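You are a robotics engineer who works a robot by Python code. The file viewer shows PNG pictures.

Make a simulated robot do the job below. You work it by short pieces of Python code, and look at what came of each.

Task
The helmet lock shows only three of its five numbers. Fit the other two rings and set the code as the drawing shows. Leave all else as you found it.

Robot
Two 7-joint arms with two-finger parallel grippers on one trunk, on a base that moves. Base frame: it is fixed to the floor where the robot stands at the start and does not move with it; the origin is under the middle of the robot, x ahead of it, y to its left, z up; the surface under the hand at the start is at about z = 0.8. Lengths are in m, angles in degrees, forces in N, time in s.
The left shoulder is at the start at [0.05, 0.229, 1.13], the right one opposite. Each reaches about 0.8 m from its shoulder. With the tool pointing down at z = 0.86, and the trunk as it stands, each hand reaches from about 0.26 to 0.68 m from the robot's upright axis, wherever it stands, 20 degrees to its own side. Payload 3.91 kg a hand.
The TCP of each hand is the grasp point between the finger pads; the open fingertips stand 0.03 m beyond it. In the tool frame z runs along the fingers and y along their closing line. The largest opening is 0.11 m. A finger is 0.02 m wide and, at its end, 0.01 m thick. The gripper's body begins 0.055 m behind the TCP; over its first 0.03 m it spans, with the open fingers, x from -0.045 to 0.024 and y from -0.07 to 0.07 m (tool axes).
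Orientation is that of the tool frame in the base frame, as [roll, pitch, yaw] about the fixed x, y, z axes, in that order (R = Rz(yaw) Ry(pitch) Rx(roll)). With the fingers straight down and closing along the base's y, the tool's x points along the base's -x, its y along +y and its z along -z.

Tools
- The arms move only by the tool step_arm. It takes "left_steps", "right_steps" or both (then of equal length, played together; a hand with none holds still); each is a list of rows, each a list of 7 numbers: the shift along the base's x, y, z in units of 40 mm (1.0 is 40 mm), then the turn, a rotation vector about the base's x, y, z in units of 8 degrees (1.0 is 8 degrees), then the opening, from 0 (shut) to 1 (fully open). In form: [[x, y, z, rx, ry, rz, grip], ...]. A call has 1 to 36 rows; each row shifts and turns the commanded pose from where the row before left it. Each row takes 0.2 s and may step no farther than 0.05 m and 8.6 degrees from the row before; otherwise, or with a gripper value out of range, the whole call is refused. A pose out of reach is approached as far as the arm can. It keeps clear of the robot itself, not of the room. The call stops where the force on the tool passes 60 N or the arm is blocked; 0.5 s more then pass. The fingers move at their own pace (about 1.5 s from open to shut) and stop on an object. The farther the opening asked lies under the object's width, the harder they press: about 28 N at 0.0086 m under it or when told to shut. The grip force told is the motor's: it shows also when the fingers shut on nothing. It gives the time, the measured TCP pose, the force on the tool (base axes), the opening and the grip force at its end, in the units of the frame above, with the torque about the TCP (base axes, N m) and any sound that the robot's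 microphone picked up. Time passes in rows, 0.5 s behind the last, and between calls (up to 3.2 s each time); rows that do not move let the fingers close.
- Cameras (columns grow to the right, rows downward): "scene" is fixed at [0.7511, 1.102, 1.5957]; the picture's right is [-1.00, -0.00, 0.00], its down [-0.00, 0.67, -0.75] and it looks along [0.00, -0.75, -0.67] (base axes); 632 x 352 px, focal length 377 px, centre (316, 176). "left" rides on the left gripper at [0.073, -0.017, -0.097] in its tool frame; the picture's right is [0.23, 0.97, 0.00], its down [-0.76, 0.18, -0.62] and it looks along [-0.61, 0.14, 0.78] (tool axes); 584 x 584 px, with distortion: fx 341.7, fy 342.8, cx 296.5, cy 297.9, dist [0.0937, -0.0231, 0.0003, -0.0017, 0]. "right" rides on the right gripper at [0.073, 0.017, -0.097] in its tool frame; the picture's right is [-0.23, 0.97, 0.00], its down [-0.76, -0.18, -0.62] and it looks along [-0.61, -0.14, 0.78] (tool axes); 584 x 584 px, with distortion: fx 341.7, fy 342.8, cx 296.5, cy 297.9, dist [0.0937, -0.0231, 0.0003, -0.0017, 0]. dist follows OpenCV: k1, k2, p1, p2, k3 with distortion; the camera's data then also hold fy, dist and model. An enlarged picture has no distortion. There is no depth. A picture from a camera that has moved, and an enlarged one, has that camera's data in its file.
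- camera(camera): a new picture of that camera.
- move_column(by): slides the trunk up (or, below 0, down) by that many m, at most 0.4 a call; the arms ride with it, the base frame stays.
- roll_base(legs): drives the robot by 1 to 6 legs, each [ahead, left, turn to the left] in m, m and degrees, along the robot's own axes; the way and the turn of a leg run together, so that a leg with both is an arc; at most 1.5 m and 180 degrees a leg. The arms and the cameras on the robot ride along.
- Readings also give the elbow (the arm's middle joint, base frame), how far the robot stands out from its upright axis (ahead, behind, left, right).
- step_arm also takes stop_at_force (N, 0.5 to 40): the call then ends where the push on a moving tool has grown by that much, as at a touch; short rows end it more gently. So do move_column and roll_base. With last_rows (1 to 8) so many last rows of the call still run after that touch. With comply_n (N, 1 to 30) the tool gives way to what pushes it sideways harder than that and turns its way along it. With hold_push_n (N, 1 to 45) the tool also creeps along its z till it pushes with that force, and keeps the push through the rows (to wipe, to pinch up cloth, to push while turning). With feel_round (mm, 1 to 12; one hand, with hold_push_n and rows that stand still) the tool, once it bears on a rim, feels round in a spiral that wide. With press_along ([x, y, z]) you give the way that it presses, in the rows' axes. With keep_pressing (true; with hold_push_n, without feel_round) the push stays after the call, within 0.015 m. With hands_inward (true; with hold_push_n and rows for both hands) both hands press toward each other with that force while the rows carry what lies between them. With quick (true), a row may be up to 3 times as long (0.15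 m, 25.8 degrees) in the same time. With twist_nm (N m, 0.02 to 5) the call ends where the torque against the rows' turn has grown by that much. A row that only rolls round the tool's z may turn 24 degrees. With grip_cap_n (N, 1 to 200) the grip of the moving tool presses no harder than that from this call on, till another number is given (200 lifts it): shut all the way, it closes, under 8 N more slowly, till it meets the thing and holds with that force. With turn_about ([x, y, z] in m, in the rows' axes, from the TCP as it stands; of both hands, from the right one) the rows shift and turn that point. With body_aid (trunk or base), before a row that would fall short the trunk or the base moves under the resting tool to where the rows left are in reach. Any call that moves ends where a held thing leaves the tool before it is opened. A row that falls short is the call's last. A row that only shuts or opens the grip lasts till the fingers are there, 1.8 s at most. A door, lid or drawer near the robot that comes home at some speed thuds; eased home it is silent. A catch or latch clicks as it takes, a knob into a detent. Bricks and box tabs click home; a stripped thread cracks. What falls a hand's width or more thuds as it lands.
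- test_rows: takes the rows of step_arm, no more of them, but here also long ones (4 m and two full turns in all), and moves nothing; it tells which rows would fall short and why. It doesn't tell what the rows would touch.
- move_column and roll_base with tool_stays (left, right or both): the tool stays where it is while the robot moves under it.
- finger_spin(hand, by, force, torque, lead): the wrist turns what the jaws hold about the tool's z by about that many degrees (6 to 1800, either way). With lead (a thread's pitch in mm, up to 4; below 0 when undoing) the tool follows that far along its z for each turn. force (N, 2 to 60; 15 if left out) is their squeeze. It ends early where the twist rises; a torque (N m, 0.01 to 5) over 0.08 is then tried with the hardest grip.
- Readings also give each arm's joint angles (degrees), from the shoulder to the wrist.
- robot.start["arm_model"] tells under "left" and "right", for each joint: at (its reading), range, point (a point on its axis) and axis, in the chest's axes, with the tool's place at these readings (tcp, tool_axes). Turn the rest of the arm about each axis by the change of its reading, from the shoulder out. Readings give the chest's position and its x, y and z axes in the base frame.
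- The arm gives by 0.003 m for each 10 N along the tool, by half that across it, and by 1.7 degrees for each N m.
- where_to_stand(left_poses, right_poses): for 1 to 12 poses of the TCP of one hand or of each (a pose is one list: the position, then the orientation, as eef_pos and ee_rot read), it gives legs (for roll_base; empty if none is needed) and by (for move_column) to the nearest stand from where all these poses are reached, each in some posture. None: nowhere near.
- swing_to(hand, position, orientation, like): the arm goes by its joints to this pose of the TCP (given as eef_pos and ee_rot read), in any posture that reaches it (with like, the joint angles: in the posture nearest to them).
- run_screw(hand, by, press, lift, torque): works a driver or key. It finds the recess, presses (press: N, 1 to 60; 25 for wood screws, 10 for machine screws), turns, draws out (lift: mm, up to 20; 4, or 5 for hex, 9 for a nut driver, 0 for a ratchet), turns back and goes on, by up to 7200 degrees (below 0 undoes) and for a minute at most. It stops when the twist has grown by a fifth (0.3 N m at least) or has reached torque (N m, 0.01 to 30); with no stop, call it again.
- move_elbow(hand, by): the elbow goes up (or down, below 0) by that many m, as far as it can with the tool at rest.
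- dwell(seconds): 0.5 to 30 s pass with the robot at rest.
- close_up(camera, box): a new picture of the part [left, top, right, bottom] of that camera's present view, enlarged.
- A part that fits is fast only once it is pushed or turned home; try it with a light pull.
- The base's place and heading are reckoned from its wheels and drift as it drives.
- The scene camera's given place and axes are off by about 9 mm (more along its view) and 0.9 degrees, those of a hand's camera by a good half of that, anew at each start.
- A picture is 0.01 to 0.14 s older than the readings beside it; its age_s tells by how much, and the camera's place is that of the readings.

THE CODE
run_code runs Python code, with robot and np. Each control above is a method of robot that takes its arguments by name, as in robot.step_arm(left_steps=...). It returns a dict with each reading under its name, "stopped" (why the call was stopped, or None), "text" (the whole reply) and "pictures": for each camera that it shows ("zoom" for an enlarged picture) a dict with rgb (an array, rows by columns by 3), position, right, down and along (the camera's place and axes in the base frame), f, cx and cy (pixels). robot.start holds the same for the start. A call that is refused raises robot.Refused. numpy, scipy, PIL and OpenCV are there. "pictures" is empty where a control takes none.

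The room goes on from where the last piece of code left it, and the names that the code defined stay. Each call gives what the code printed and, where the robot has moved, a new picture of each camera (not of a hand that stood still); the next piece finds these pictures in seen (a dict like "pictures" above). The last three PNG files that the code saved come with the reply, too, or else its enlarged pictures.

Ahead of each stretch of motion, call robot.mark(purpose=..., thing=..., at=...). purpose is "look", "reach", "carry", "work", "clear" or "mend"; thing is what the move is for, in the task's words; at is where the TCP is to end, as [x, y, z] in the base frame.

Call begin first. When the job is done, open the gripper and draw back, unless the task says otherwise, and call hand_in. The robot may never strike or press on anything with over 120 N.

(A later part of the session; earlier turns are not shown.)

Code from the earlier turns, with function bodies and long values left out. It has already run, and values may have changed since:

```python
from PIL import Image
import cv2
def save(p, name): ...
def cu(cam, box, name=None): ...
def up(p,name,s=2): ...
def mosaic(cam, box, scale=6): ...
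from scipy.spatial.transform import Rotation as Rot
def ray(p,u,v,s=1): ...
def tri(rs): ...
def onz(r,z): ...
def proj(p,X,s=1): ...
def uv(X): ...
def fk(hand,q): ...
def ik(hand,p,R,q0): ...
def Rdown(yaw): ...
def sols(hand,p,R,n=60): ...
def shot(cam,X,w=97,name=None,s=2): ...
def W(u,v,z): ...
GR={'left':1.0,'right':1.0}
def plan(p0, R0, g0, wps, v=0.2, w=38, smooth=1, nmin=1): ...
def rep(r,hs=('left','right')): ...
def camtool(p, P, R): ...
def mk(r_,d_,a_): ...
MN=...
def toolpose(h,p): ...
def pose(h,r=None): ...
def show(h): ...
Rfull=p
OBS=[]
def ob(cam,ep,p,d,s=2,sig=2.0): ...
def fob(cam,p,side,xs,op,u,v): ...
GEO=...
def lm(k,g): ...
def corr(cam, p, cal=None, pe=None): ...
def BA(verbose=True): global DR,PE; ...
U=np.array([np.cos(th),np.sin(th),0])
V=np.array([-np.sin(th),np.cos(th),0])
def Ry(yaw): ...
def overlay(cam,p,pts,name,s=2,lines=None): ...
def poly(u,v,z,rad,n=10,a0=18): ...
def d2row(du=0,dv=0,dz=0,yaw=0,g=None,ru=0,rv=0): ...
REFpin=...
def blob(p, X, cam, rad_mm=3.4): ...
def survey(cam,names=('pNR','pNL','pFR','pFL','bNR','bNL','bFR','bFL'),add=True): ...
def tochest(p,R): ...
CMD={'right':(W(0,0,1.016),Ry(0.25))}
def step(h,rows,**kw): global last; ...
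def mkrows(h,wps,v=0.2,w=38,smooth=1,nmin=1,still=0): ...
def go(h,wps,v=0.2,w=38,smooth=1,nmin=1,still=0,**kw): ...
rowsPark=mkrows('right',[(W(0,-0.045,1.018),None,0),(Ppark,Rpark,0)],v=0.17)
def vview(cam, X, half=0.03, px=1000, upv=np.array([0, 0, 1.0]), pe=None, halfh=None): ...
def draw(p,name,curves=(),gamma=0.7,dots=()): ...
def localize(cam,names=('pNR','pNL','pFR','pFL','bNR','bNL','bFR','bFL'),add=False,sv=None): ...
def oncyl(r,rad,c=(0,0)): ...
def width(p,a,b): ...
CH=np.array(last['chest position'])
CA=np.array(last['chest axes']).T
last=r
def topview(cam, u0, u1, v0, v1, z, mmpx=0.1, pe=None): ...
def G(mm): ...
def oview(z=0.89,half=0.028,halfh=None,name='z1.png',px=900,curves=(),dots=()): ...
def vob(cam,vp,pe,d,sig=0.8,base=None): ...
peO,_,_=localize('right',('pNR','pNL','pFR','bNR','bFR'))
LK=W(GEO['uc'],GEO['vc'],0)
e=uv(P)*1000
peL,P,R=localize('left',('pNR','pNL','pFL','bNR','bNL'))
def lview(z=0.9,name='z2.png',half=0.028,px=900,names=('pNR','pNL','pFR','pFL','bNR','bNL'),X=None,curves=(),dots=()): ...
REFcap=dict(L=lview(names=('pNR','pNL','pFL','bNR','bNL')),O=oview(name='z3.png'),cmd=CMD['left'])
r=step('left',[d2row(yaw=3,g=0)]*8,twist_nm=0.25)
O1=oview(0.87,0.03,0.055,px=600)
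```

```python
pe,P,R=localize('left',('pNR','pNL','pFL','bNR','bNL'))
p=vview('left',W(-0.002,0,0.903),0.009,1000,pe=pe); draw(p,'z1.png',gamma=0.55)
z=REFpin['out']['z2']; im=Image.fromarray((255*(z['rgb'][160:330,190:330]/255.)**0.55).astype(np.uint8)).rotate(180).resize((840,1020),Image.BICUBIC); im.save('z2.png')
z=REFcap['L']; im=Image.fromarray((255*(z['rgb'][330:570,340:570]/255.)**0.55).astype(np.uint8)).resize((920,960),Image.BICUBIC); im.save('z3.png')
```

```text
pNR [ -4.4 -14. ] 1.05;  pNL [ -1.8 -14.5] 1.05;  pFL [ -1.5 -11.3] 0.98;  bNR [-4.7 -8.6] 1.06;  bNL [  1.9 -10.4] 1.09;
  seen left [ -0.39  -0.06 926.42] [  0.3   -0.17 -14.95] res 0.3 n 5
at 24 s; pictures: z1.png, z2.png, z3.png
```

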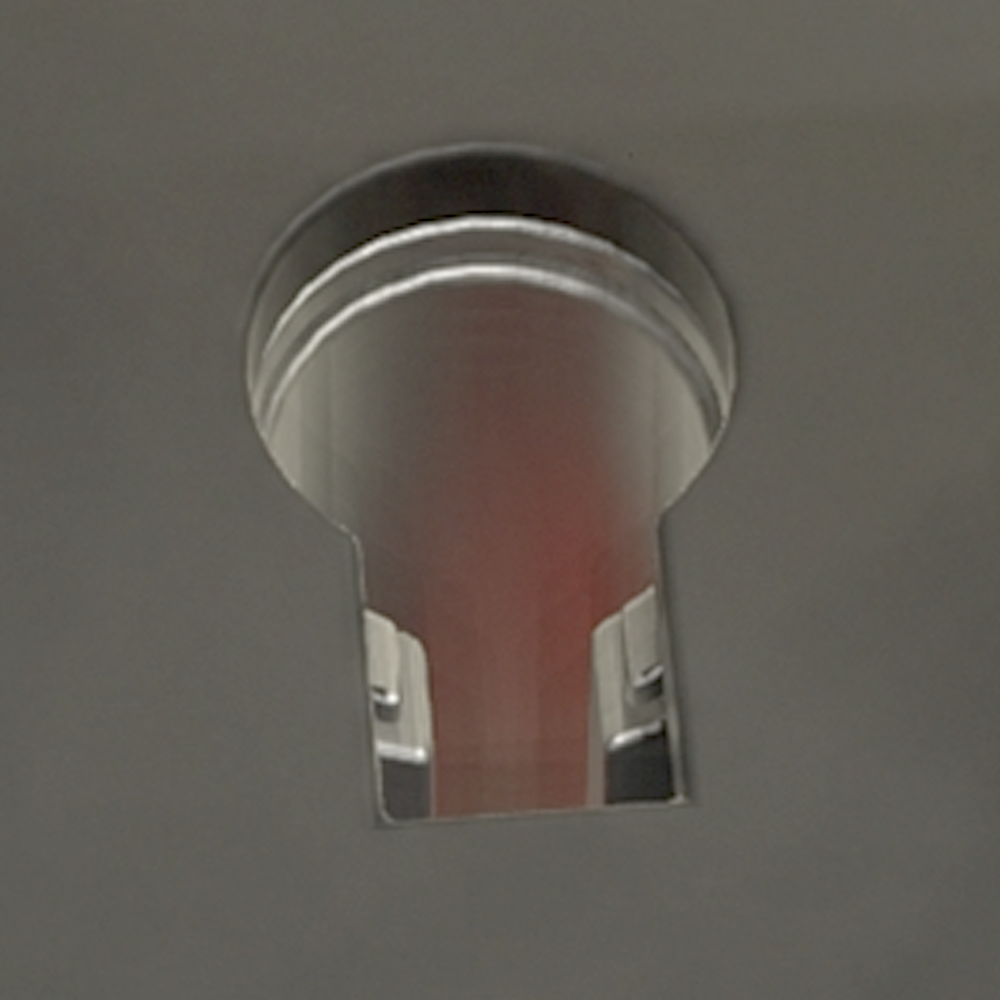

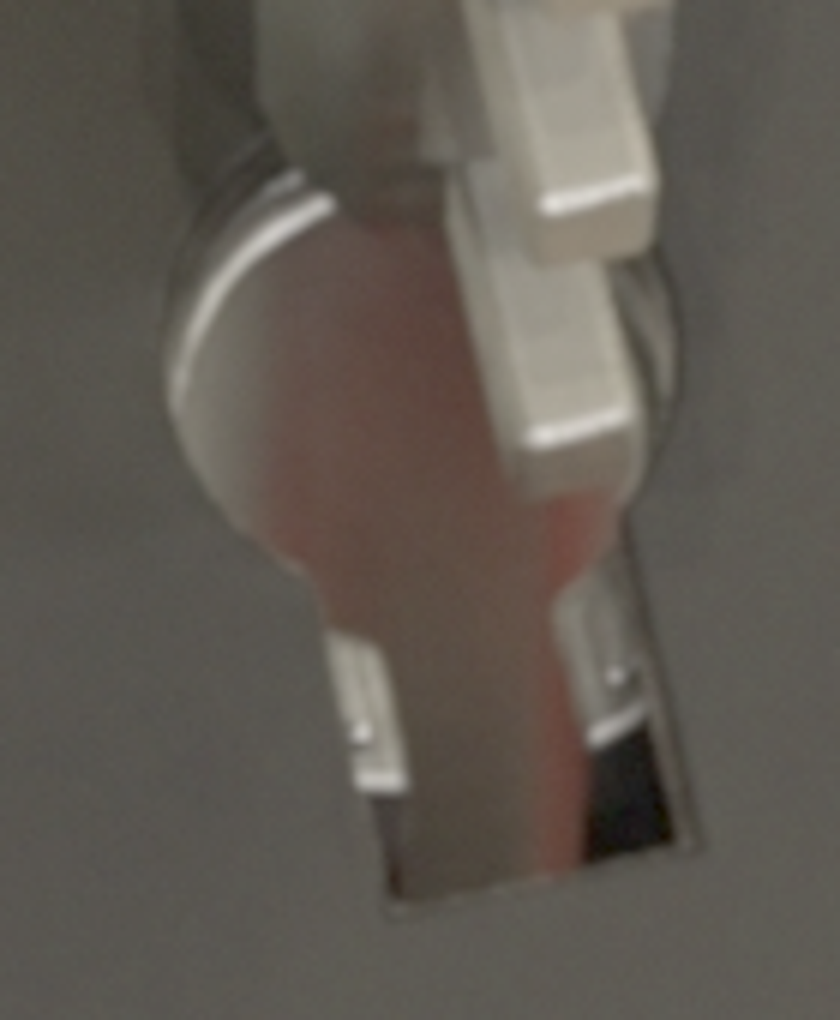

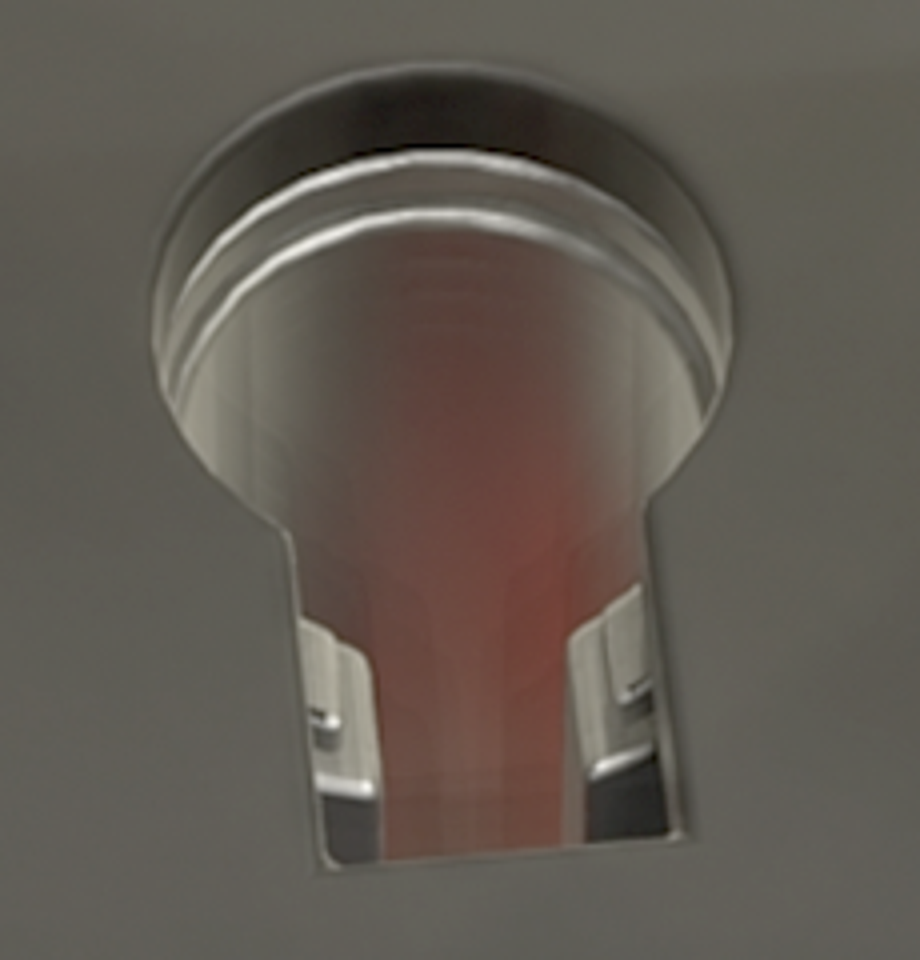

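```python
big = mosaic('scene',[245,0,345,105])
src = (np.array([[285,-6],[318,55],[297,98],[254,30]],float)-[245,0])*6
dst = np.array([[1300,0],[1300,900],[0,900],[0,0]],float)
Hm = cv2.getPerspectiveTransform(src.astype(np.float32),dst.astype(np.float32))
Image.fromarray(cv2.warpPerspective(big,Hm,(1300,900),flags=cv2.INTER_CUBIC)).save('z1.png')
p=vview('right',W(0,0,0.83),0.06,900); draw(p,'z2.png')
```

```text
at 24 s; pictures: z1.png, z2.png
```

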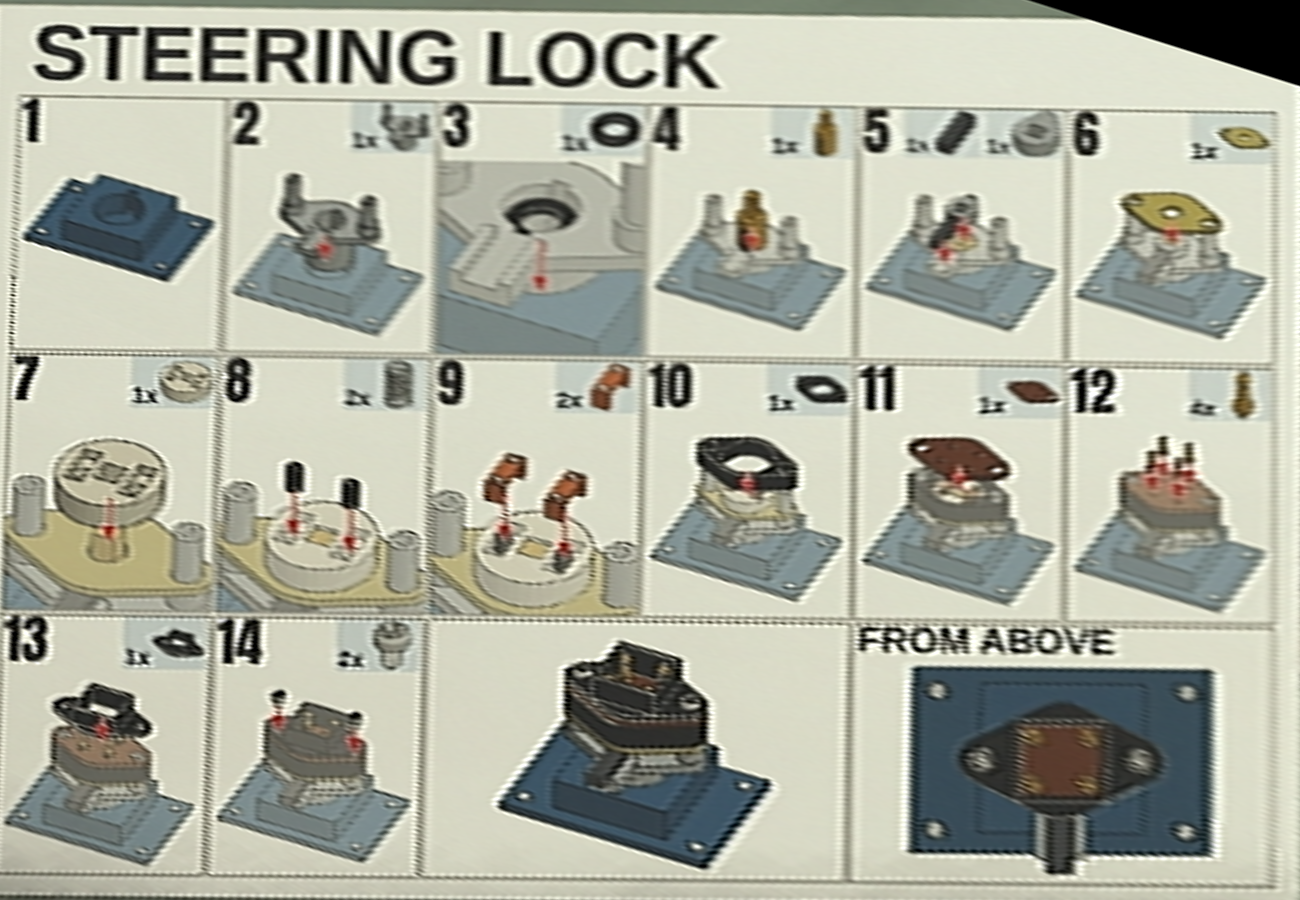

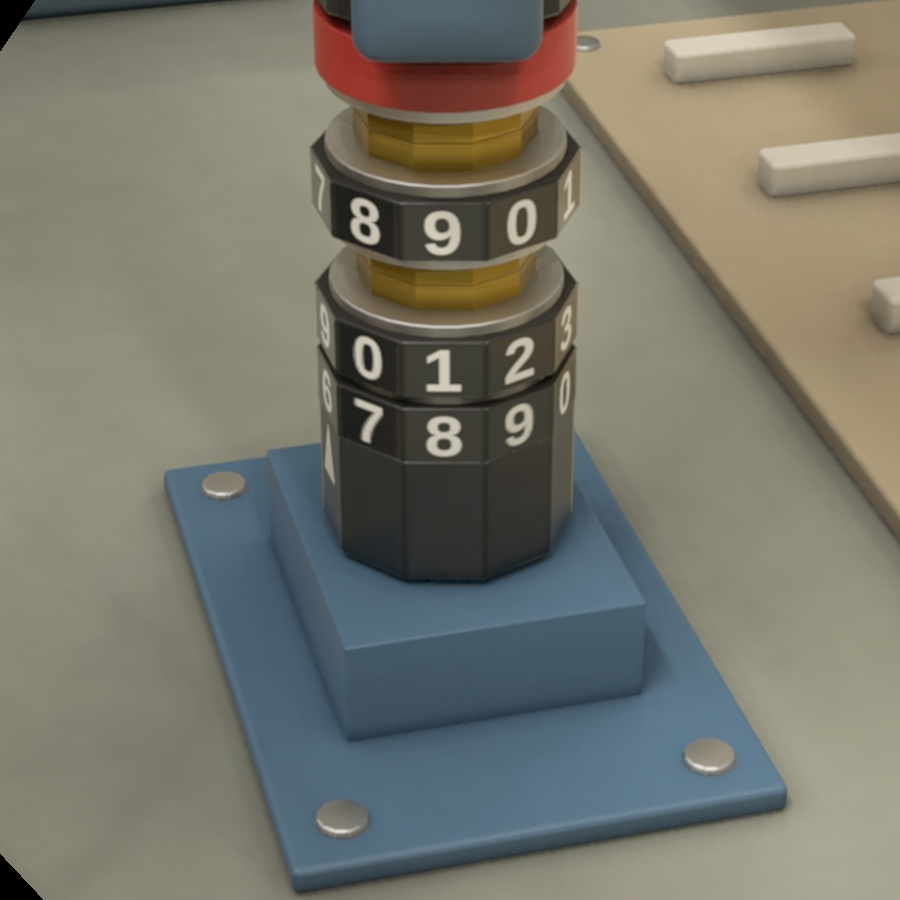

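```python
from scipy.optimize import minimize
from scipy.ndimage import map_coordinates, gaussian_filter
def grads(p,sig):
    im=(p['rgb']/255.)**0.5
    return [np.stack([gaussian_filter(im[...,c],sig,order=o) for c in range(3)]) for o in((0,1),(1,0))]
def segs_vertical(rad,z0,z1,angs): return [((rad*np.cos(np.radians(a)),rad*np.sin(np.radians(a)),z0),(rad*np.cos(np.radians(a)),rad*np.sin(np.radians(a)),z1)) for a in angs]
def segs_poly(rad,z,a0,a1,st=36): 
    A=np.radians(np.arange(a0,a1+1e-6,st)); return [((rad*np.cos(a),rad*np.sin(a),z),(rad*np.cos(b),rad*np.sin(b),z)) for a,b in zip(A[:-1],A[1:])]
def place(pts,x,tilt=None):
    # x: u,v,z (mm), yaw (deg); pts in mm in the part's frame
    q=Rot.from_euler('z',x[3],degrees=True).apply(pts)
    if len(x)>4: q=Rot.from_rotvec([x[4],x[5],0],degrees=True).apply(q)
    q=q+x[:3]; return LK+(q[:,:1]*U+q[:,1:2]*V+q[:,2:]*np.array([0,0,1.]))/1000
def fit(views,x0,free=(0,1,3),sigs=(6,3,1.5),name=None,n=12):
    # views: list of (picture, segments[, zoffset]); fits the free ones of u,v,z,yaw,(tilts)
    x=np.array(x0,float); data=[]
    for v_ in views:
        S=np.array(v_[1],float)
        if len(v_)>2: S[...,2]+=v_[2]
        L_=np.linalg.norm(S[:,1]-S[:,0],axis=1); A=[];B=[]
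        for s,l in zip(S,L_):
            m=max(1,int(l/0.5)); t=(np.arange(m)+0.5)/m; t=0.5+(t-0.5)*(0.86 if l>4 else 1)
            a=s[0]+np.outer(t,s[1]-s[0]); A.append(a); B.append(a+(s[1]-s[0])/l*0.1)
        data.append((v_[0],np.vstack(A),np.vstack(B)))
    for sg in sigs:
        gs=[grads(d[0],sg) for d in data]
        def cost(y):
            xx=x.copy(); xx[list(free)]=y; c=0
            for (p,A,B),(gx,gy) in zip(data,gs):
                a=proj(p,place(A,xx)); b=proj(p,place(B,xx)); t=b-a; t/=np.linalg.norm(t,axis=1)[:,None]+1e-9
                g=np.array([map_coordinates(gx[k],a.T[::-1],order=1)*t[:,1]-map_coordinates(gy[k],a.T[::-1],order=1)*t[:,0] for k in range(3)])
                c-=np.sqrt(np.sqrt((g*g).sum(0)+1e-9)*sg).sum()
            return c
        y0=x[list(free)]; st=np.array([0.06*sg if i<3 else 0.3*sg for i in free])
        s=minimize(cost,y0,method='Nelder-Mead',options=dict(initial_simplex=np.vstack([y0,y0+np.diag(st)]),xatol=0.005,fatol=1e-4))
        x[list(free)]=s.x
    if name:
        ims=[]
        for p,A,B in data:
            im=(255*(p['rgb']/255.)**0.7).astype(np.uint8).copy()
            for a in proj(p,place(A[::2],x)): cv2.circle(im,(int(round(a[0]*16)),int(round(a[1]*16))),16,(0,255,0),-1,cv2.LINE_AA,4)
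            ims.append(im)
        h=max(i.shape[0] for i in ims); Image.fromarray(np.hstack([np.pad(i,((0,h-i.shape[0]),(0,0),(0,0))) for i in ims])).save(name)
    return x
RD=16.82
ON=('pNR','pNL','pFR','bNR','bFR')
peO,_,_=localize('right',ON); O1=vview('right',W(0,0,0.862),0.024,700,pe=peO,halfh=0.05)
for nm,z0,z1 in [('body',821,836),('r5',838.5,845),('r4',848,854.5),('r2',867,873.5),('cap',896.5,904.5)]:
    x=fit([(O1,segs_vertical(RD,z0,z1,(162,198,234,270,306,342) if nm!='cap' else (162,198,306,342)))],[0,0,0,2],free=(0,3),name='z1.png' if nm=='body' else None); print(nm,x)
def Rtilt(yaw,t): return Ry(yaw)*Rot.from_euler('y',-t,degrees=True)
def tipat(X,R,back): return X-R.apply([0,0,0.03-back])   # TCP so that the point `back` behind the tips is at X
qL=np.array(last['left_joint angles']); qR=np.array(last['right_joint angles'])
for yw,t in [(-90,55),(-54,55),(-90,50)]:
    R=Rtilt(yw,t); P=tipat(W(0,0,0.838),R,0.008); q,e=ik('left',*tochest(P,R),qL); print('L',yw,t,np.round(q),round(e,1),'elbow',uv(CH+CA@fk('left',q)[2][3]),'cam',uv(P+R.apply(MN['left'][0])))
for d in [(0,0,0.895),(0,0,0.975),(0.01,-0.2,0.92),(0.02,-0.19,0.915),(0.03,-0.2,0.915)]:
    R=Rtilt(54,28); P=tipat(W(*d),R,0.0); q,e=ik('right',*tochest(P,R),qR)
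    cam=dict(Rfull); cam['position']=P+R.apply(MN['right'][0]); M=(R*MN['right'][1]).as_matrix(); cam['right'],cam['down'],cam['along']=M.T
    print('R',d,np.round(q),round(e,1),np.round(proj(cam,np.array([W(0,0,0.85),W(0,0,0.93)]))).tolist(),uv(cam['position']))
```

```text
pNR [ 0.7 -4.2] 1.08;  pNL [ 0.4 -2.4] 1.11;  pFR [ 0.2 -2.8] 1.0;  bNR [-1.7 -3.5] 0.94;  bFR [-2.8 -1.2] 0.99;
  seen right [  -0.83 -209.96  945.01] [ 24.79 -14.64  42.16] res 0.6 n 5
body [-0.2442  0.      0.      3.4435]
r5 [-0.1027  0.      0.      2.9501]
r4 [-0.1338  0.      0.      3.0264]
r2 [-0.2297  0.      0.      3.1475]
cap [ 0.1634  0.      0.     -1.038 ]
L -90 55 [ 50.  65. -78. 120. 111. -37. -62.] 0.0 elbow [-0.1742  0.4066  1.0356] cam [-0.0168  0.1393  0.8469]
L -54 55 [  58.   69. -100.  138.    7.  -28.   54.] 0.0 elbow [-0.1796  0.4147  1.0553] cam [-0.0955  0.1028  0.8469]
L -90 50 [ 58.  65. -86. 122. 104. -38. -53.] 0.0 elbow [-0.1604  0.4049  1.0506] cam [-0.0168  0.138   0.859 ]
R (0, 0, 0.895) [  85.   13.  -94.  120. -120.   72. -123.] 0.0 [[287.0, 167.0], [307.0, 326.0]] [-0.0864 -0.0903  0.9732]
R (0, 0, 0.975) [  98.   13.  -89.  120. -105.   72. -124.] 0.0 [[272.0, 55.0], [287.0, 167.0]] [-0.0864 -0.0903  1.0532]
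R (0.01, -0.2, 0.92) [  87.   58.  -91.  139. -107.   64. -150.] 0.0 [[468.0, 242.0], [502.0, 331.0]] [-0.0764 -0.2903  0.9982]
R (0.02, -0.19, 0.915) [  87.   55.  -91.  137. -108.   64. -149.] 0.0 [[477.0, 237.0], [515.0, 332.0]] [-0.0664 -0.2803  0.9932]
R (0.03, -0.2, 0.915) [  87.   57.  -91.  135. -106.   63. -153.] 0.0 [[496.0, 235.0], [535.0, 330.0]] [-0.0564 -0.2903  0.9932]
at 24 s; pictures: z1.png
```

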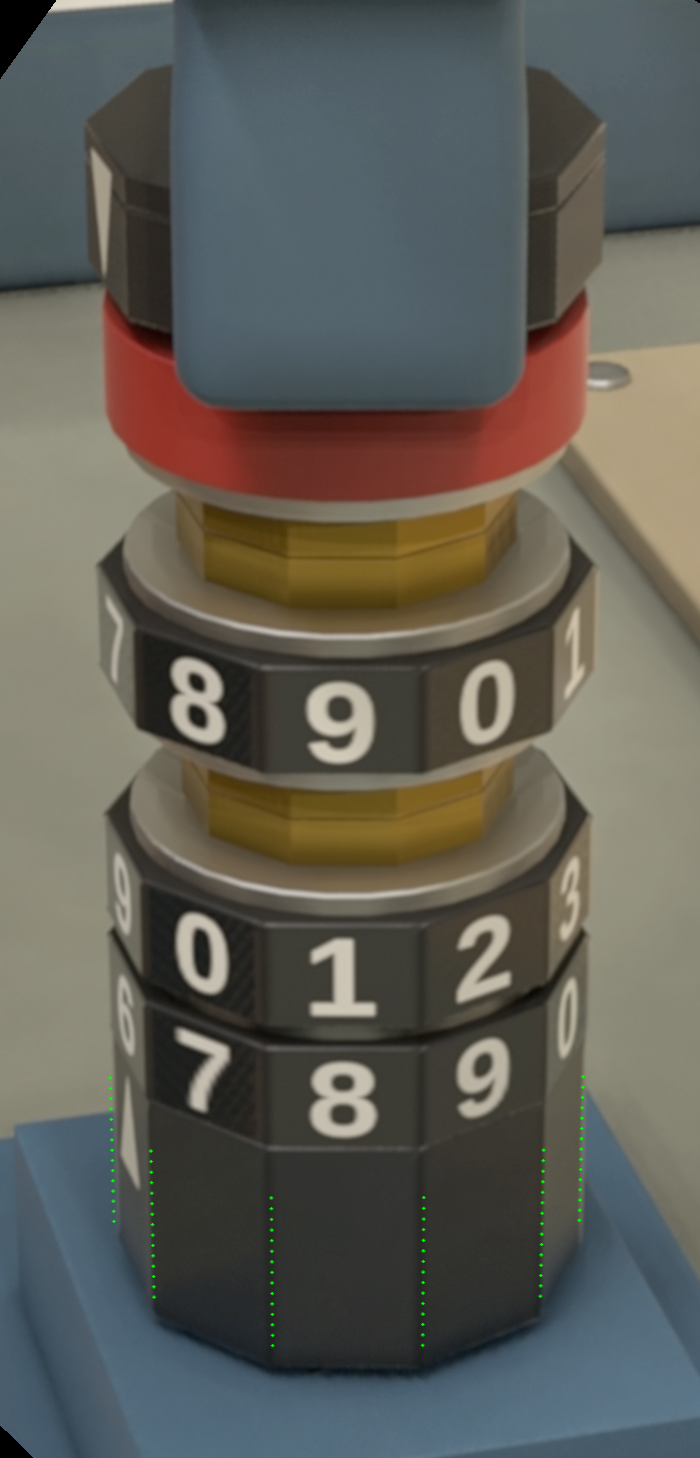

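```python
def adv(c,rows):
    P,R=c
    for w in rows:
        P=P+np.array(w[:3])*0.04; R=Rot.from_rotvec(np.array(w[3:6])*8,degrees=True)*R
    return P,R
def pad(rows,n,g,before=0):
    rows=[[0,0,0,0,0,0,g]]*before+rows
    return rows+[[0,0,0,0,0,0,rows[-1][6]]]*(n-len(rows))
def step2(lr,rr,**kw):
    global last
    n=max(len(lr),len(rr)); lr=pad(lr,n,0); rr=pad(rr,n,0)
    r=robot.step_arm(left_steps=lr,right_steps=rr,**kw); last=r
    for h,rows in(('left',lr),('right',rr)):
        GR[h]=rows[-1][6]; CMD[h]=adv(CMD[h],rows)
        if r['stopped']: CMD[h]=pose(h)
    rep(r); return r
RLb=Rtilt(-90,55); PLb=tipat(W(0,0,0.8375),RLb,0.008); PLpre=PLb-RLb.apply([0,0,0.04])
l1=[d2row(yaw=-1.4,g=0),d2row(yaw=-1.4,g=0),d2row(g=0),d2row(g=G(48)),d2row(g=G(48))]
c=adv(CMD['left'],l1)
l2=plan(*c,G(48),[(W(0,0.004,0.953),c[1],G(48),0.1),(W(0,0.045,0.935),Rtilt(-42,18),G(48)),(PLpre,RLb,G(48))],v=0.15,w=40)
lr=l1+l2
back=[[-x for x in w[:6]]+[0.0] for w in rowsPark[::-1]]
rr=pad(back,0,0.0,before=len(lr)-8); lr=pad(lr,len(rr),0)
cl,cr=CMD['left'],CMD['right']
for i in range(len(lr)):
    cl=adv(cl,lr[i:i+1]); cr=adv(cr,rr[i:i+1])
    tips=[uv(cl[0]+cl[1].apply([a,b,0.03]))*1000 for a in(-.01,.01) for b in(-.024,.024)]
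    print(i,'L tips r,z',[(round(np.hypot(*t[:2])),round(t[2])) for t in tips],'wrist',np.round(uv(cl[0]+cl[1].apply([0,0,-.19]))*1000),'R tcp',np.round(uv(cr[0])*1000))
print(robot.test_rows(left_steps=lr,right_steps=rr)['text']); print(np.round(uv(cl[0])*1000,1),np.round(uv(PLpre)*1000,1),np.degrees((cl[1]*RLb.inv()).magnitude()))
```

```text
0 L tips r,z [(26, 896), (25, 897), (27, 896), (26, 897)] wrist [  -2.   -1. 1116.] R tcp [  -1. -210.  945.]
1 L tips r,z [(26, 896), (25, 897), (27, 896), (26, 897)] wrist [  -2.   -1. 1116.] R tcp [  -1. -210.  945.]
2 L tips r,z [(26, 896), (25, 897), (27, 896), (26, 897)] wrist [  -2.   -1. 1116.] R tcp [  -1. -210.  945.]
3 L tips r,z [(26, 896), (25, 897), (27, 896), (26, 897)] wrist [  -2.   -1. 1116.] R tcp [  -1. -210.  945.]
4 L tips r,z [(26, 896), (25, 897), (27, 896), (26, 897)] wrist [  -2.   -1. 1116.] R tcp [  -1. -210.  945.]
5 L tips r,z [(25, 906), (27, 906), (25, 906), (27, 906)] wrist [  -1.    0. 1126.] R tcp [  -1. -210.  945.]
6 L tips r,z [(20, 918), (31, 918), (21, 918), (32, 918)] wrist [  -5.    8. 1138.] R tcp [  -1. -210.  945.]
7 L tips r,z [(12, 919), (39, 919), (17, 917), (40, 917)] wrist [ -15.   25. 1137.] R tcp [  -1. -210.  945.]
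8 L tips r,z [(2, 916), (46, 915), (18, 912), (50, 912)] wrist [ -26.   45. 1130.] R tcp [  -1. -210.  945.]
9 L tips r,z [(7, 912), (53, 912), (25, 907), (58, 907)] wrist [ -37.   67. 1123.] R tcp [  -1. -210.  945.]
10 L tips r,z [(13, 908), (57, 907), (31, 901), (63, 901)] wrist [ -43.   88. 1112.] R tcp [  -1. -210.  945.]
11 L tips r,z [(15, 903), (55, 901), (32, 895), (62, 893)] wrist [ -45.  108. 1099.] R tcp [  -1. -199.  950.]
12 L tips r,z [(16, 897), (51, 894), (33, 887), (59, 885)] wrist [ -43.  127. 1084.] R tcp [  -1. -177.  960.]
13 L tips r,z [(17, 891), (48, 888), (34, 880), (56, 877)] wrist [ -40.  145. 1068.] R tcp [  -1. -155.  969.]
14 L tips r,z [(20, 885), (44, 882), (35, 873), (52, 870)] wrist [ -34.  161. 1050.] R tcp [  -1. -133.  979.]
15 L tips r,z [(23, 880), (41, 877), (36, 866), (49, 863)] wrist [ -26.  176. 1031.] R tcp [  -1. -111.  989.]
16 L tips r,z [(26, 873), (37, 871), (38, 859), (45, 857)] wrist [ -17.  190. 1012.] R tcp [ -1. -89. 998.]
17 L tips r,z [(30, 867), (33, 866), (39, 851), (42, 851)] wrist [ -6. 201. 992.] R tcp [  -1.  -67. 1008.]
18 L tips r,z [(32, 864), (32, 864), (40, 848), (40, 848)] wrist [  0. 206. 982.] R tcp [  -1.  -43. 1015.]
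19 L tips r,z [(32, 864), (32, 864), (40, 848), (40, 848)] wrist [  0. 206. 982.] R tcp [  -1.  -15. 1017.]
20 L tips r,z [(32, 864), (32, 864), (40, 848), (40, 848)] wrist [  0. 206. 982.] R tcp [  -1.    0. 1016.]
every row is in reach
[ -0.   50.8 873.1] [  0.   50.8 873.1] 0.04836116628087824
at 24 s; pictures: scene
```

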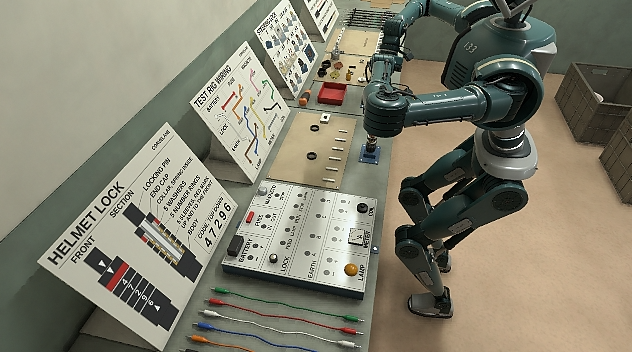

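```python
def boxpts(x0,x1,y0,y1,z0,z1,d=0.004):
    g=[np.linspace(a,b,max(2,int(np.ceil((b-a)/d))+1)) for a,b in((x0,x1),(y0,y1),(z0,z1))]
    return np.stack(np.meshgrid(*g,indexing='ij'),-1).reshape(-1,3)
def handpts(h,op):
    o=op/2; sy=0.017 if h=='right' else -0.017
    P=[boxpts(-.01,.01,o,o+.01,0.005,0.03),boxpts(-.01,.01,-o-.01,-o,0.005,0.03),boxpts(-.011,.011,o,o+.018,-0.055,0.005),boxpts(-.011,.011,-o-.018,-o,-0.055,0.005),
       boxpts(-.045,.024,-.07,.07,-.085,-.055,0.008),boxpts(-.05,.04,-.06,.06,-.2,-.085,0.012),boxpts(0.045,0.103,sy-0.028,sy+0.028,-0.14,-0.075,0.008)]
    return np.vstack(P)
def touv(P): return np.stack([(P-LK)@U,(P-LK)@V,P[:,2]],1)
def clear_lock(h,c,op,top=0.906):
    Q=touv(c[0]+c[1].apply(handpts(h,op))); rr_=np.hypot(Q[:,0],Q[:,1])
    d=np.hypot(np.maximum(rr_-0.0168,0),np.maximum(Q[:,2]-top,0)); k=np.argmin(d)
    st=np.linalg.norm(np.maximum(np.c_[np.abs(Q[:,0])-0.022,np.abs(Q[:,1])-0.026,Q[:,2]-0.819],0),axis=1).min()
    pan=np.hypot(np.maximum(0.21-Q[:,1],0),np.maximum(Q[:,2]-0.85,0)).min()
    return np.round([d.min()*1000,st*1000,(Q[:,2].min()-0.805)*1000,pan*1000],1)
from scipy.spatial import cKDTree
def clear_hands(cl,ol,cr,orr):
    A=cl[0]+cl[1].apply(handpts('left',ol)); B=cr[0]+cr[1].apply(handpts('right',orr))
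    return round(cKDTree(A).query(B)[0].min()*1000,1)
def rows_from(c,poses,grips):
    rows=[]; P,R=c
    for (p,r_),g in zip(poses,grips):
        rows.append([*map(float,(p-P)/0.04),*map(float,(r_*R.inv()).as_rotvec(degrees=True)/8),float(g)]); P,R=p,r_
    return rows
def ease(n,a=0.22):
    t=(np.arange(n)+0.5)/n; w=np.minimum(1,np.minimum(t,1-t)/a); return np.cumsum(w)/w.sum()
c=adv(CMD['left'],l1); X0=c[0]+c[1].apply([0,0,0.022]); X1=W(0,0,0.8375)
ps=[]
for s in ease(15):
    R=Rtilt(-17.7+(-90+17.7)*s,55*s); X=X0+(X1-X0)*s**1.8; ps.append((tipat(X,R,0.008),R))
lr=l1+rows_from(c,ps,[G(48)]*15)
rr=pad(back,0,0.0,before=len(lr)-8); lr=pad(lr,len(rr),0)
cl,cr=CMD['left'],CMD['right']
for i in range(len(lr)):
    cl=adv(cl,lr[i:i+1]); cr=adv(cr,rr[i:i+1])
    print(i,clear_lock('left',cl,0.048),clear_hands(cl,0.048,cr,0.018),round(np.linalg.norm(lr[i][3:6])*8,1))
print(robot.test_rows(left_steps=lr,right_steps=rr)['text'])
RRc=Rtilt(54,28)
for z in (0.8955,0.91,0.975):
    cr=(tipat(W(0,0,z),RRc,0),RRc); print(z,clear_hands(cl,0.048,cr,0.048),clear_hands(cl,0.032,cr,0.032))
print('pin in',clear_hands(cl,0.032,(W(0,0,0.94),Ry(0)),0.044))
```

```text
0 [  6.8  77.3  91.3 180.8] 93.4 1.4
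1 [  6.8  77.3  91.3 180.8] 92.7 1.4
2 [  6.8  77.3  91.3 180.8] 92.7 0.0
3 [  6.8  77.3  91.3 180.8] 92.7 0.0
4 [  6.8  77.3  91.3 180.8] 92.7 0.0
5 [  6.8  77.3  91.3 180.8] 92.7 1.1
6 [  6.7  76.6  90.6 180.8] 90.6 3.5
7 [  6.6  75.   89.  180.4] 89.0 5.9
8 [  6.6  71.9  85.9 178.4] 92.3 7.7
9 [  6.5  68.   82.  167.2] 101.1 7.7
10 [  6.5  63.2  77.2 147.9] 113.4 7.7
11 [  6.5  57.6  71.6 128.6] 127.3 7.7
12 [  6.6  51.3  65.3 110.1] 132.6 7.7
13 [ 6.6 44.2 58.2 93.1] 132.0 7.7
14 [ 6.7 36.5 50.5 76. ] 131.2 7.7
15 [ 6.8 28.1 42.1 57.1] 123.5 7.7
16 [ 7.  19.1 32.7 36.9] 116.0 7.7
17 [ 7.1 11.9 16.8 21.9] 108.3 5.9
18 [ 7.2  7.5  7.  18.2] 100.9 3.5
19 [ 7.2  6.1  3.8 18.2] 90.4 1.2
20 [ 7.2  6.1  3.8 18.2] 72.2 0.0
21 [ 7.2  6.1  3.8 18.2] 60.9 0.0
every row is in reach
0.8955 15.3 19.5
0.91 10.9 15.3
0.975 51.0 54.2
pin in 5.7
at 24 s; pictures: scene
```

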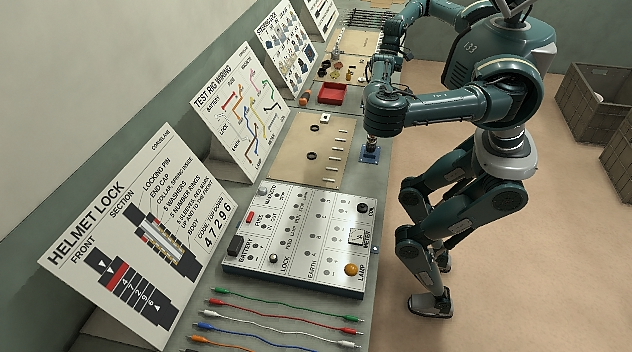

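```python
XB=W(0,0,0.842); X1=XB-RLb.apply([0,0,0.02]); ps=[]
for s in ease(15):
    R=Rtilt(-17.7+(-90+17.7)*s,55*s); X=X0+(X1-X0)*np.array([s**3,s**3,s**1.8]); ps.append((tipat(X,R,0.008),R))
lr=l1+rows_from(c,ps,[G(50)]*15)
rr=pad(back,0,0.0,before=len(lr)-8); lr=pad(lr,len(rr),0)
cl,cr=CMD['left'],CMD['right']; mins=[]
for i in range(len(lr)):
    cl=adv(cl,lr[i:i+1]); cr=adv(cr,rr[i:i+1]); mins.append([*clear_lock('left',cl,0.05),clear_hands(cl,0.05,cr,0.018)])
print(np.min(mins,0)); t=robot.test_rows(left_steps=lr,right_steps=rr)['text']; print(t)
assert np.min(mins)>4 and 'every row' in t
robot.mark(purpose='reach',thing='body of the helmet lock',at=list(ps[-1][0]))
r=step2(lr,rr)
print(r['left_joint angles'])
peR,P,R=localize('right')
Rh=shot('right',W(0,0,0.925),97,'z1.png')
Sa=shot('scene',W(0,0.08,0.88),150,'z2.png')
```

```text
[ 6.6 21.9 19.7 11.1 61.9]
every row is in reach
t=29.7 left uvz(mm) [  0.7  34.5 865.3] rot [-42.9 -43.2 -82.3] F [ 1.  -0.3 -0.2] M [-0.02  0.03 -0.01] open 0.0504 gf 0.1
t=29.7 right uvz(mm) [   0.6    0.4 1014.7] rot [ 0.1 -0.2 -0.1] F [-0.2 -0.6  0.1] M [ 0.   -0.01  0.04] open 0.0166 gf 28.2
  stopped: None ["left joints allow a turn about the tool's z of: [110.0, -270.0]", "right joints allow a turn about the tool's z of: [290.0, -80.0]"]
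[69.6, 68.3, -99.2, 120.3, 124.1, -32.6, -71.5]
  pNR [1.8 1.7] 1.08;  pFR [1.1 1. ] 1.0;  pFL [0.7 1.8] 1.03;  bNR [ 1.7 -0.3] 0.97;  bFL [-1.2  1.8] 0.97;
  seen right [   0.2     0.89 1015.42] [ 0.03 -0.16 -0.06] res 0.2 n 5
at 30 s; pictures: scene, right, left, z1.png, z2.png
```

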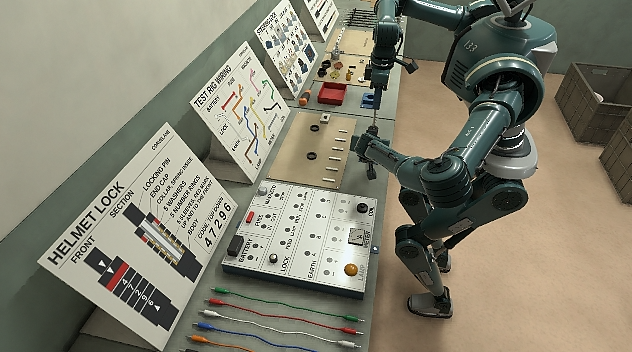

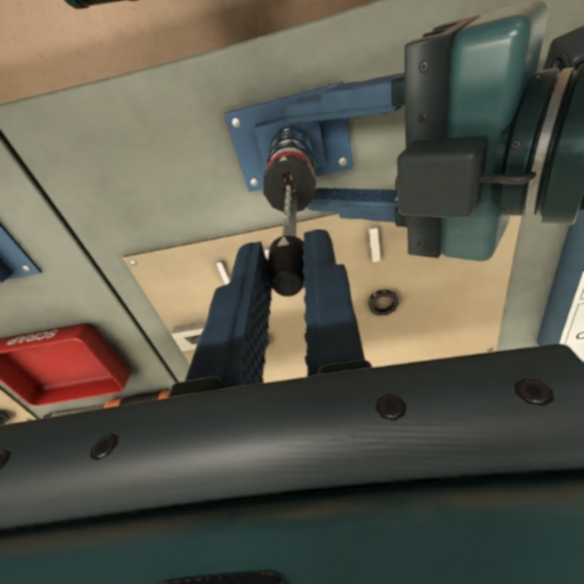

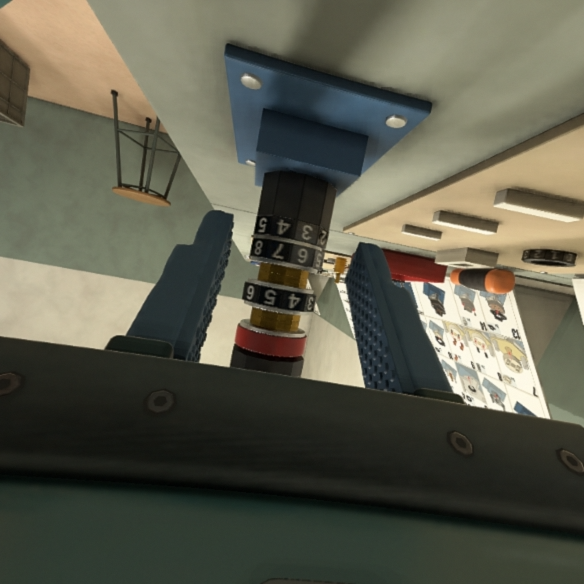

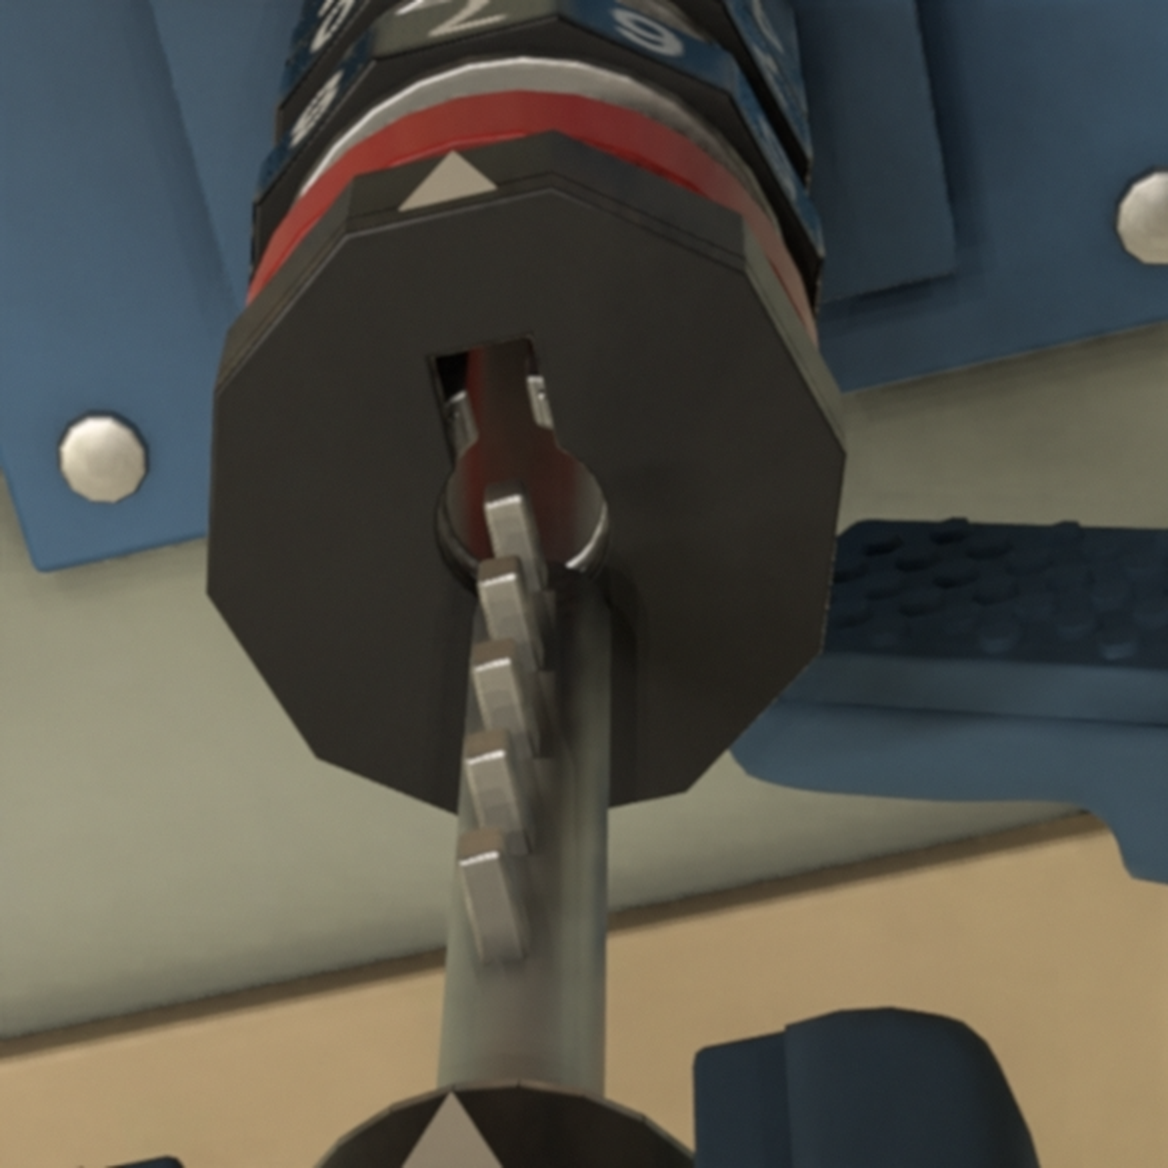

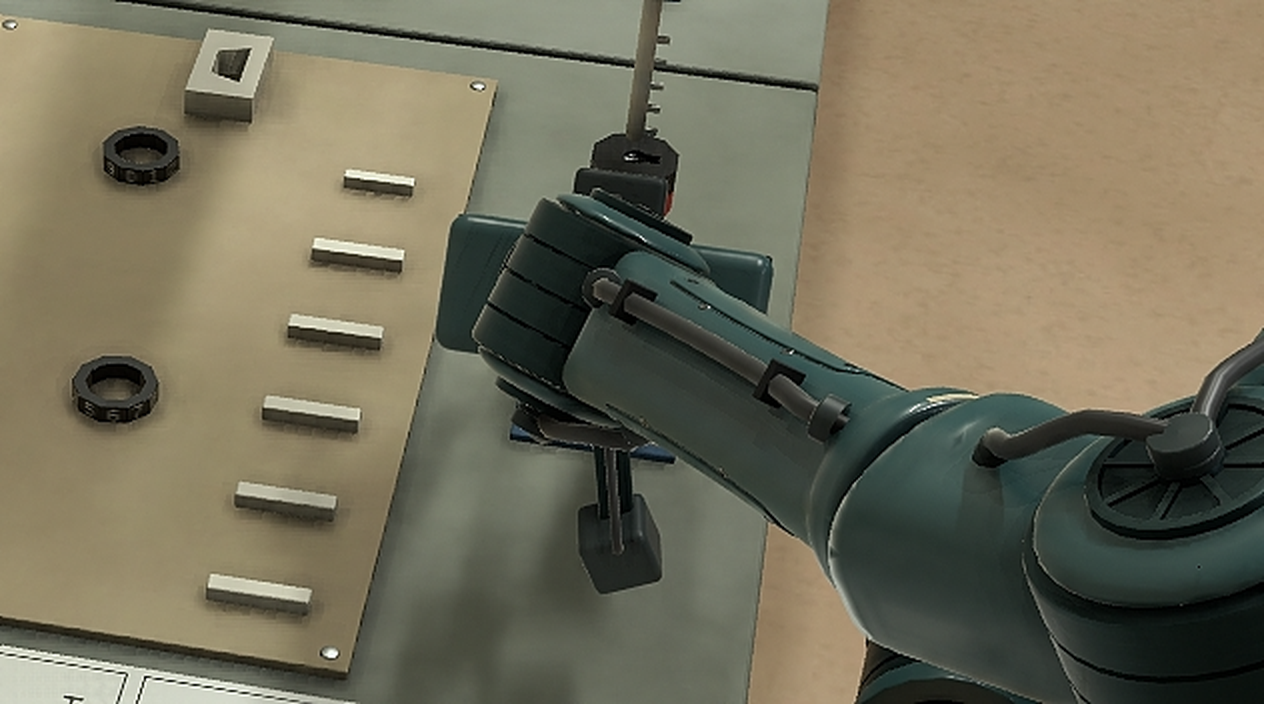

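```python
def loc_pic(cam,p,names=('pNR','pNL','pFR','pFL')):
    sv={}
    for k in names:
        b=blob(p,lm(k,GEO),cam)
        if b is not None and 0.75<b[1]<1.35: sv[k]=(p,b[0])
    return localize(cam,sv=sv)
print('ref in'); loc_pic('right',REFpin['z']); print('ref out'); loc_pic('right',REFpin['out']['z'])
print('now'); loc_pic('right',cu('right',[195,90,385,280]))
RV=vview('right',W(0,0,0.905),0.022,800,pe=peR)
x=fit([(RV,segs_poly(RD,904.6,54,306)+segs_poly(RD,904.6,-54,-18)+segs_poly(RD,904.6,18,54))],[0,0,0,0],name='z1.png'); print('cap',x)
peL,PL,RL=localize('left',('pNL','pFL'))
LV=vview('left',W(0,0,0.86),0.03,800,pe=peL,halfh=0.045)
for nm,z0,z1 in [('body',821,836),('r4',848,854),('r2',866.5,873)]:
    print(nm,fit([(LV,segs_vertical(RD,z0,z1,(18,54,90,126,162)))],[0,0,0,0],free=(0,3),name='z2.png' if nm=='body' else None))
```

```text
ref in
  seen right [ -1.52   0.47 940.22] [-0.14 -0.13  0.24] res 0.2 n 4
ref out
  seen right [  -0.84   -0.51 1016.78] [-0.07 -0.09  0.25] res 0.2 n 4
now
  seen right [   0.25    0.81 1015.31] [ 0.06 -0.18 -0.09] res 0.2 n 3
cap [ 0.2778  0.2033  0.     -0.2219]
  pNL [-7.5  2.3] 1.05;  pFL [-4.4  3.4] 1.0;
  seen left [  1.42  34.53 866.01] [-43.   -43.19 -82.38] res 0.1 n 2
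body [-0.0523  0.      0.     -1.8512]
r4 [-0.1278  0.      0.     -1.9587]
r2 [-0.199   0.      0.     -2.9118]
at 30 s; pictures: z1.png, z2.png
```

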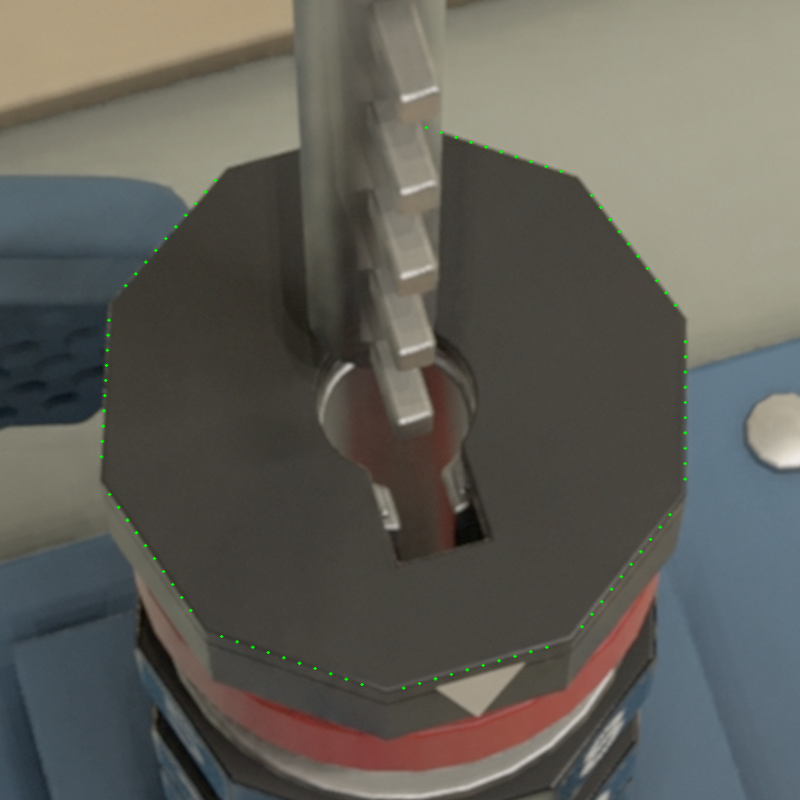

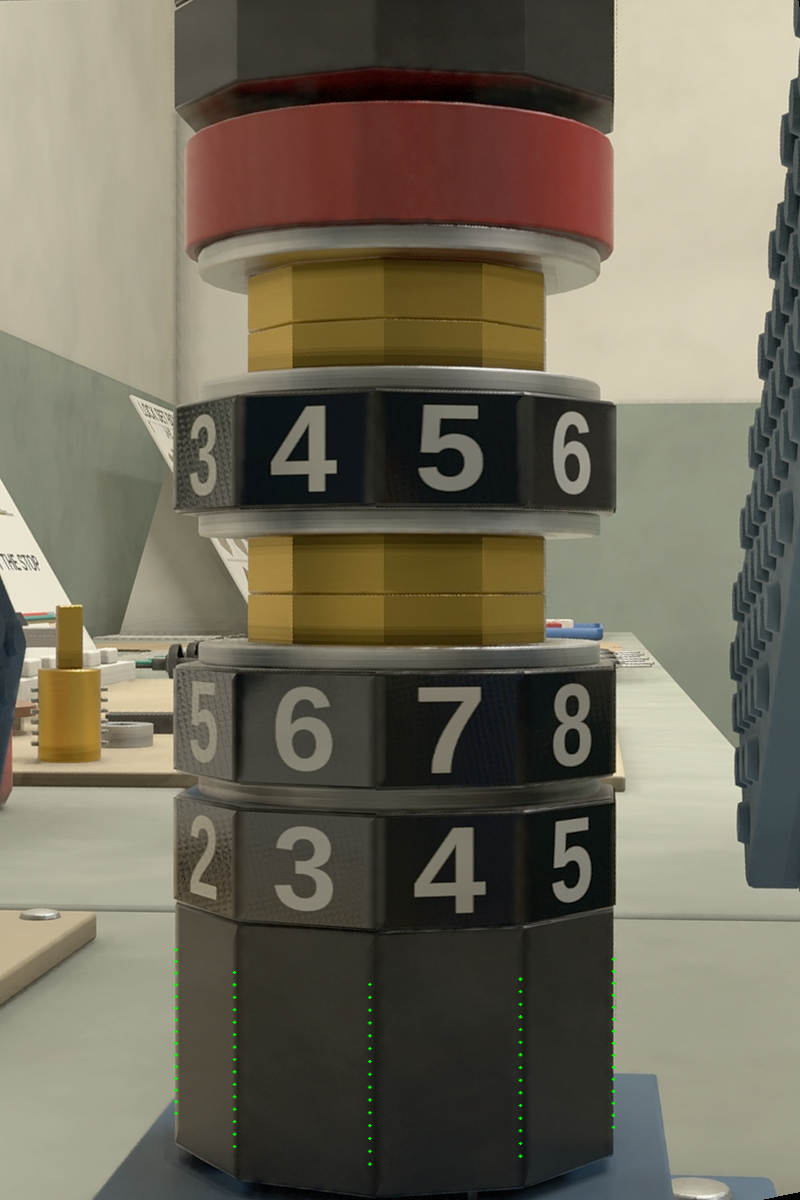

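```python
robot.mark(purpose='carry',thing='locking pin',at=list(W(-0.001,0,0.9405)))
r=step('right',[d2row(-1.3,-1.0,-3.5,0.2,g=0),d2row(0,0,-3.5,g=0)])
peR,P,R=localize('right')
RV=vview('right',W(0,0,0.908),0.014,900,pe=peR); draw(RV,'z1.png')
Sa=shot('scene',W(0,0,0.92),105,'z2.png')
```

```text
t=30.3 right uvz(mm) [  -1.9   -0.3 1008.1] rot [-0.  -0.2 -0.1] F [-0.5  0.1  0.8] M [-0.01 -0.   -0.01] open 0.0166 gf 27.4
  stopped: None ["right joints allow a turn about the tool's z of: [290.0, -80.0]"]
  cmd [  -2.23   -0.68 1009.  ] [-0.    0.    0.45]
  pNR [2.3 0.3] 1.08;  pFR [2.2 0.2] 1.0;  pFL [ 2.5 -0. ] 1.02;  bNR [1.9 1.4] 0.98;
  seen right [  -1.33   -0.34 1008.66] [-0.03 -0.18 -0.08] res 0.3 n 4
at 30 s; pictures: scene, right, z1.png, z2.png
```

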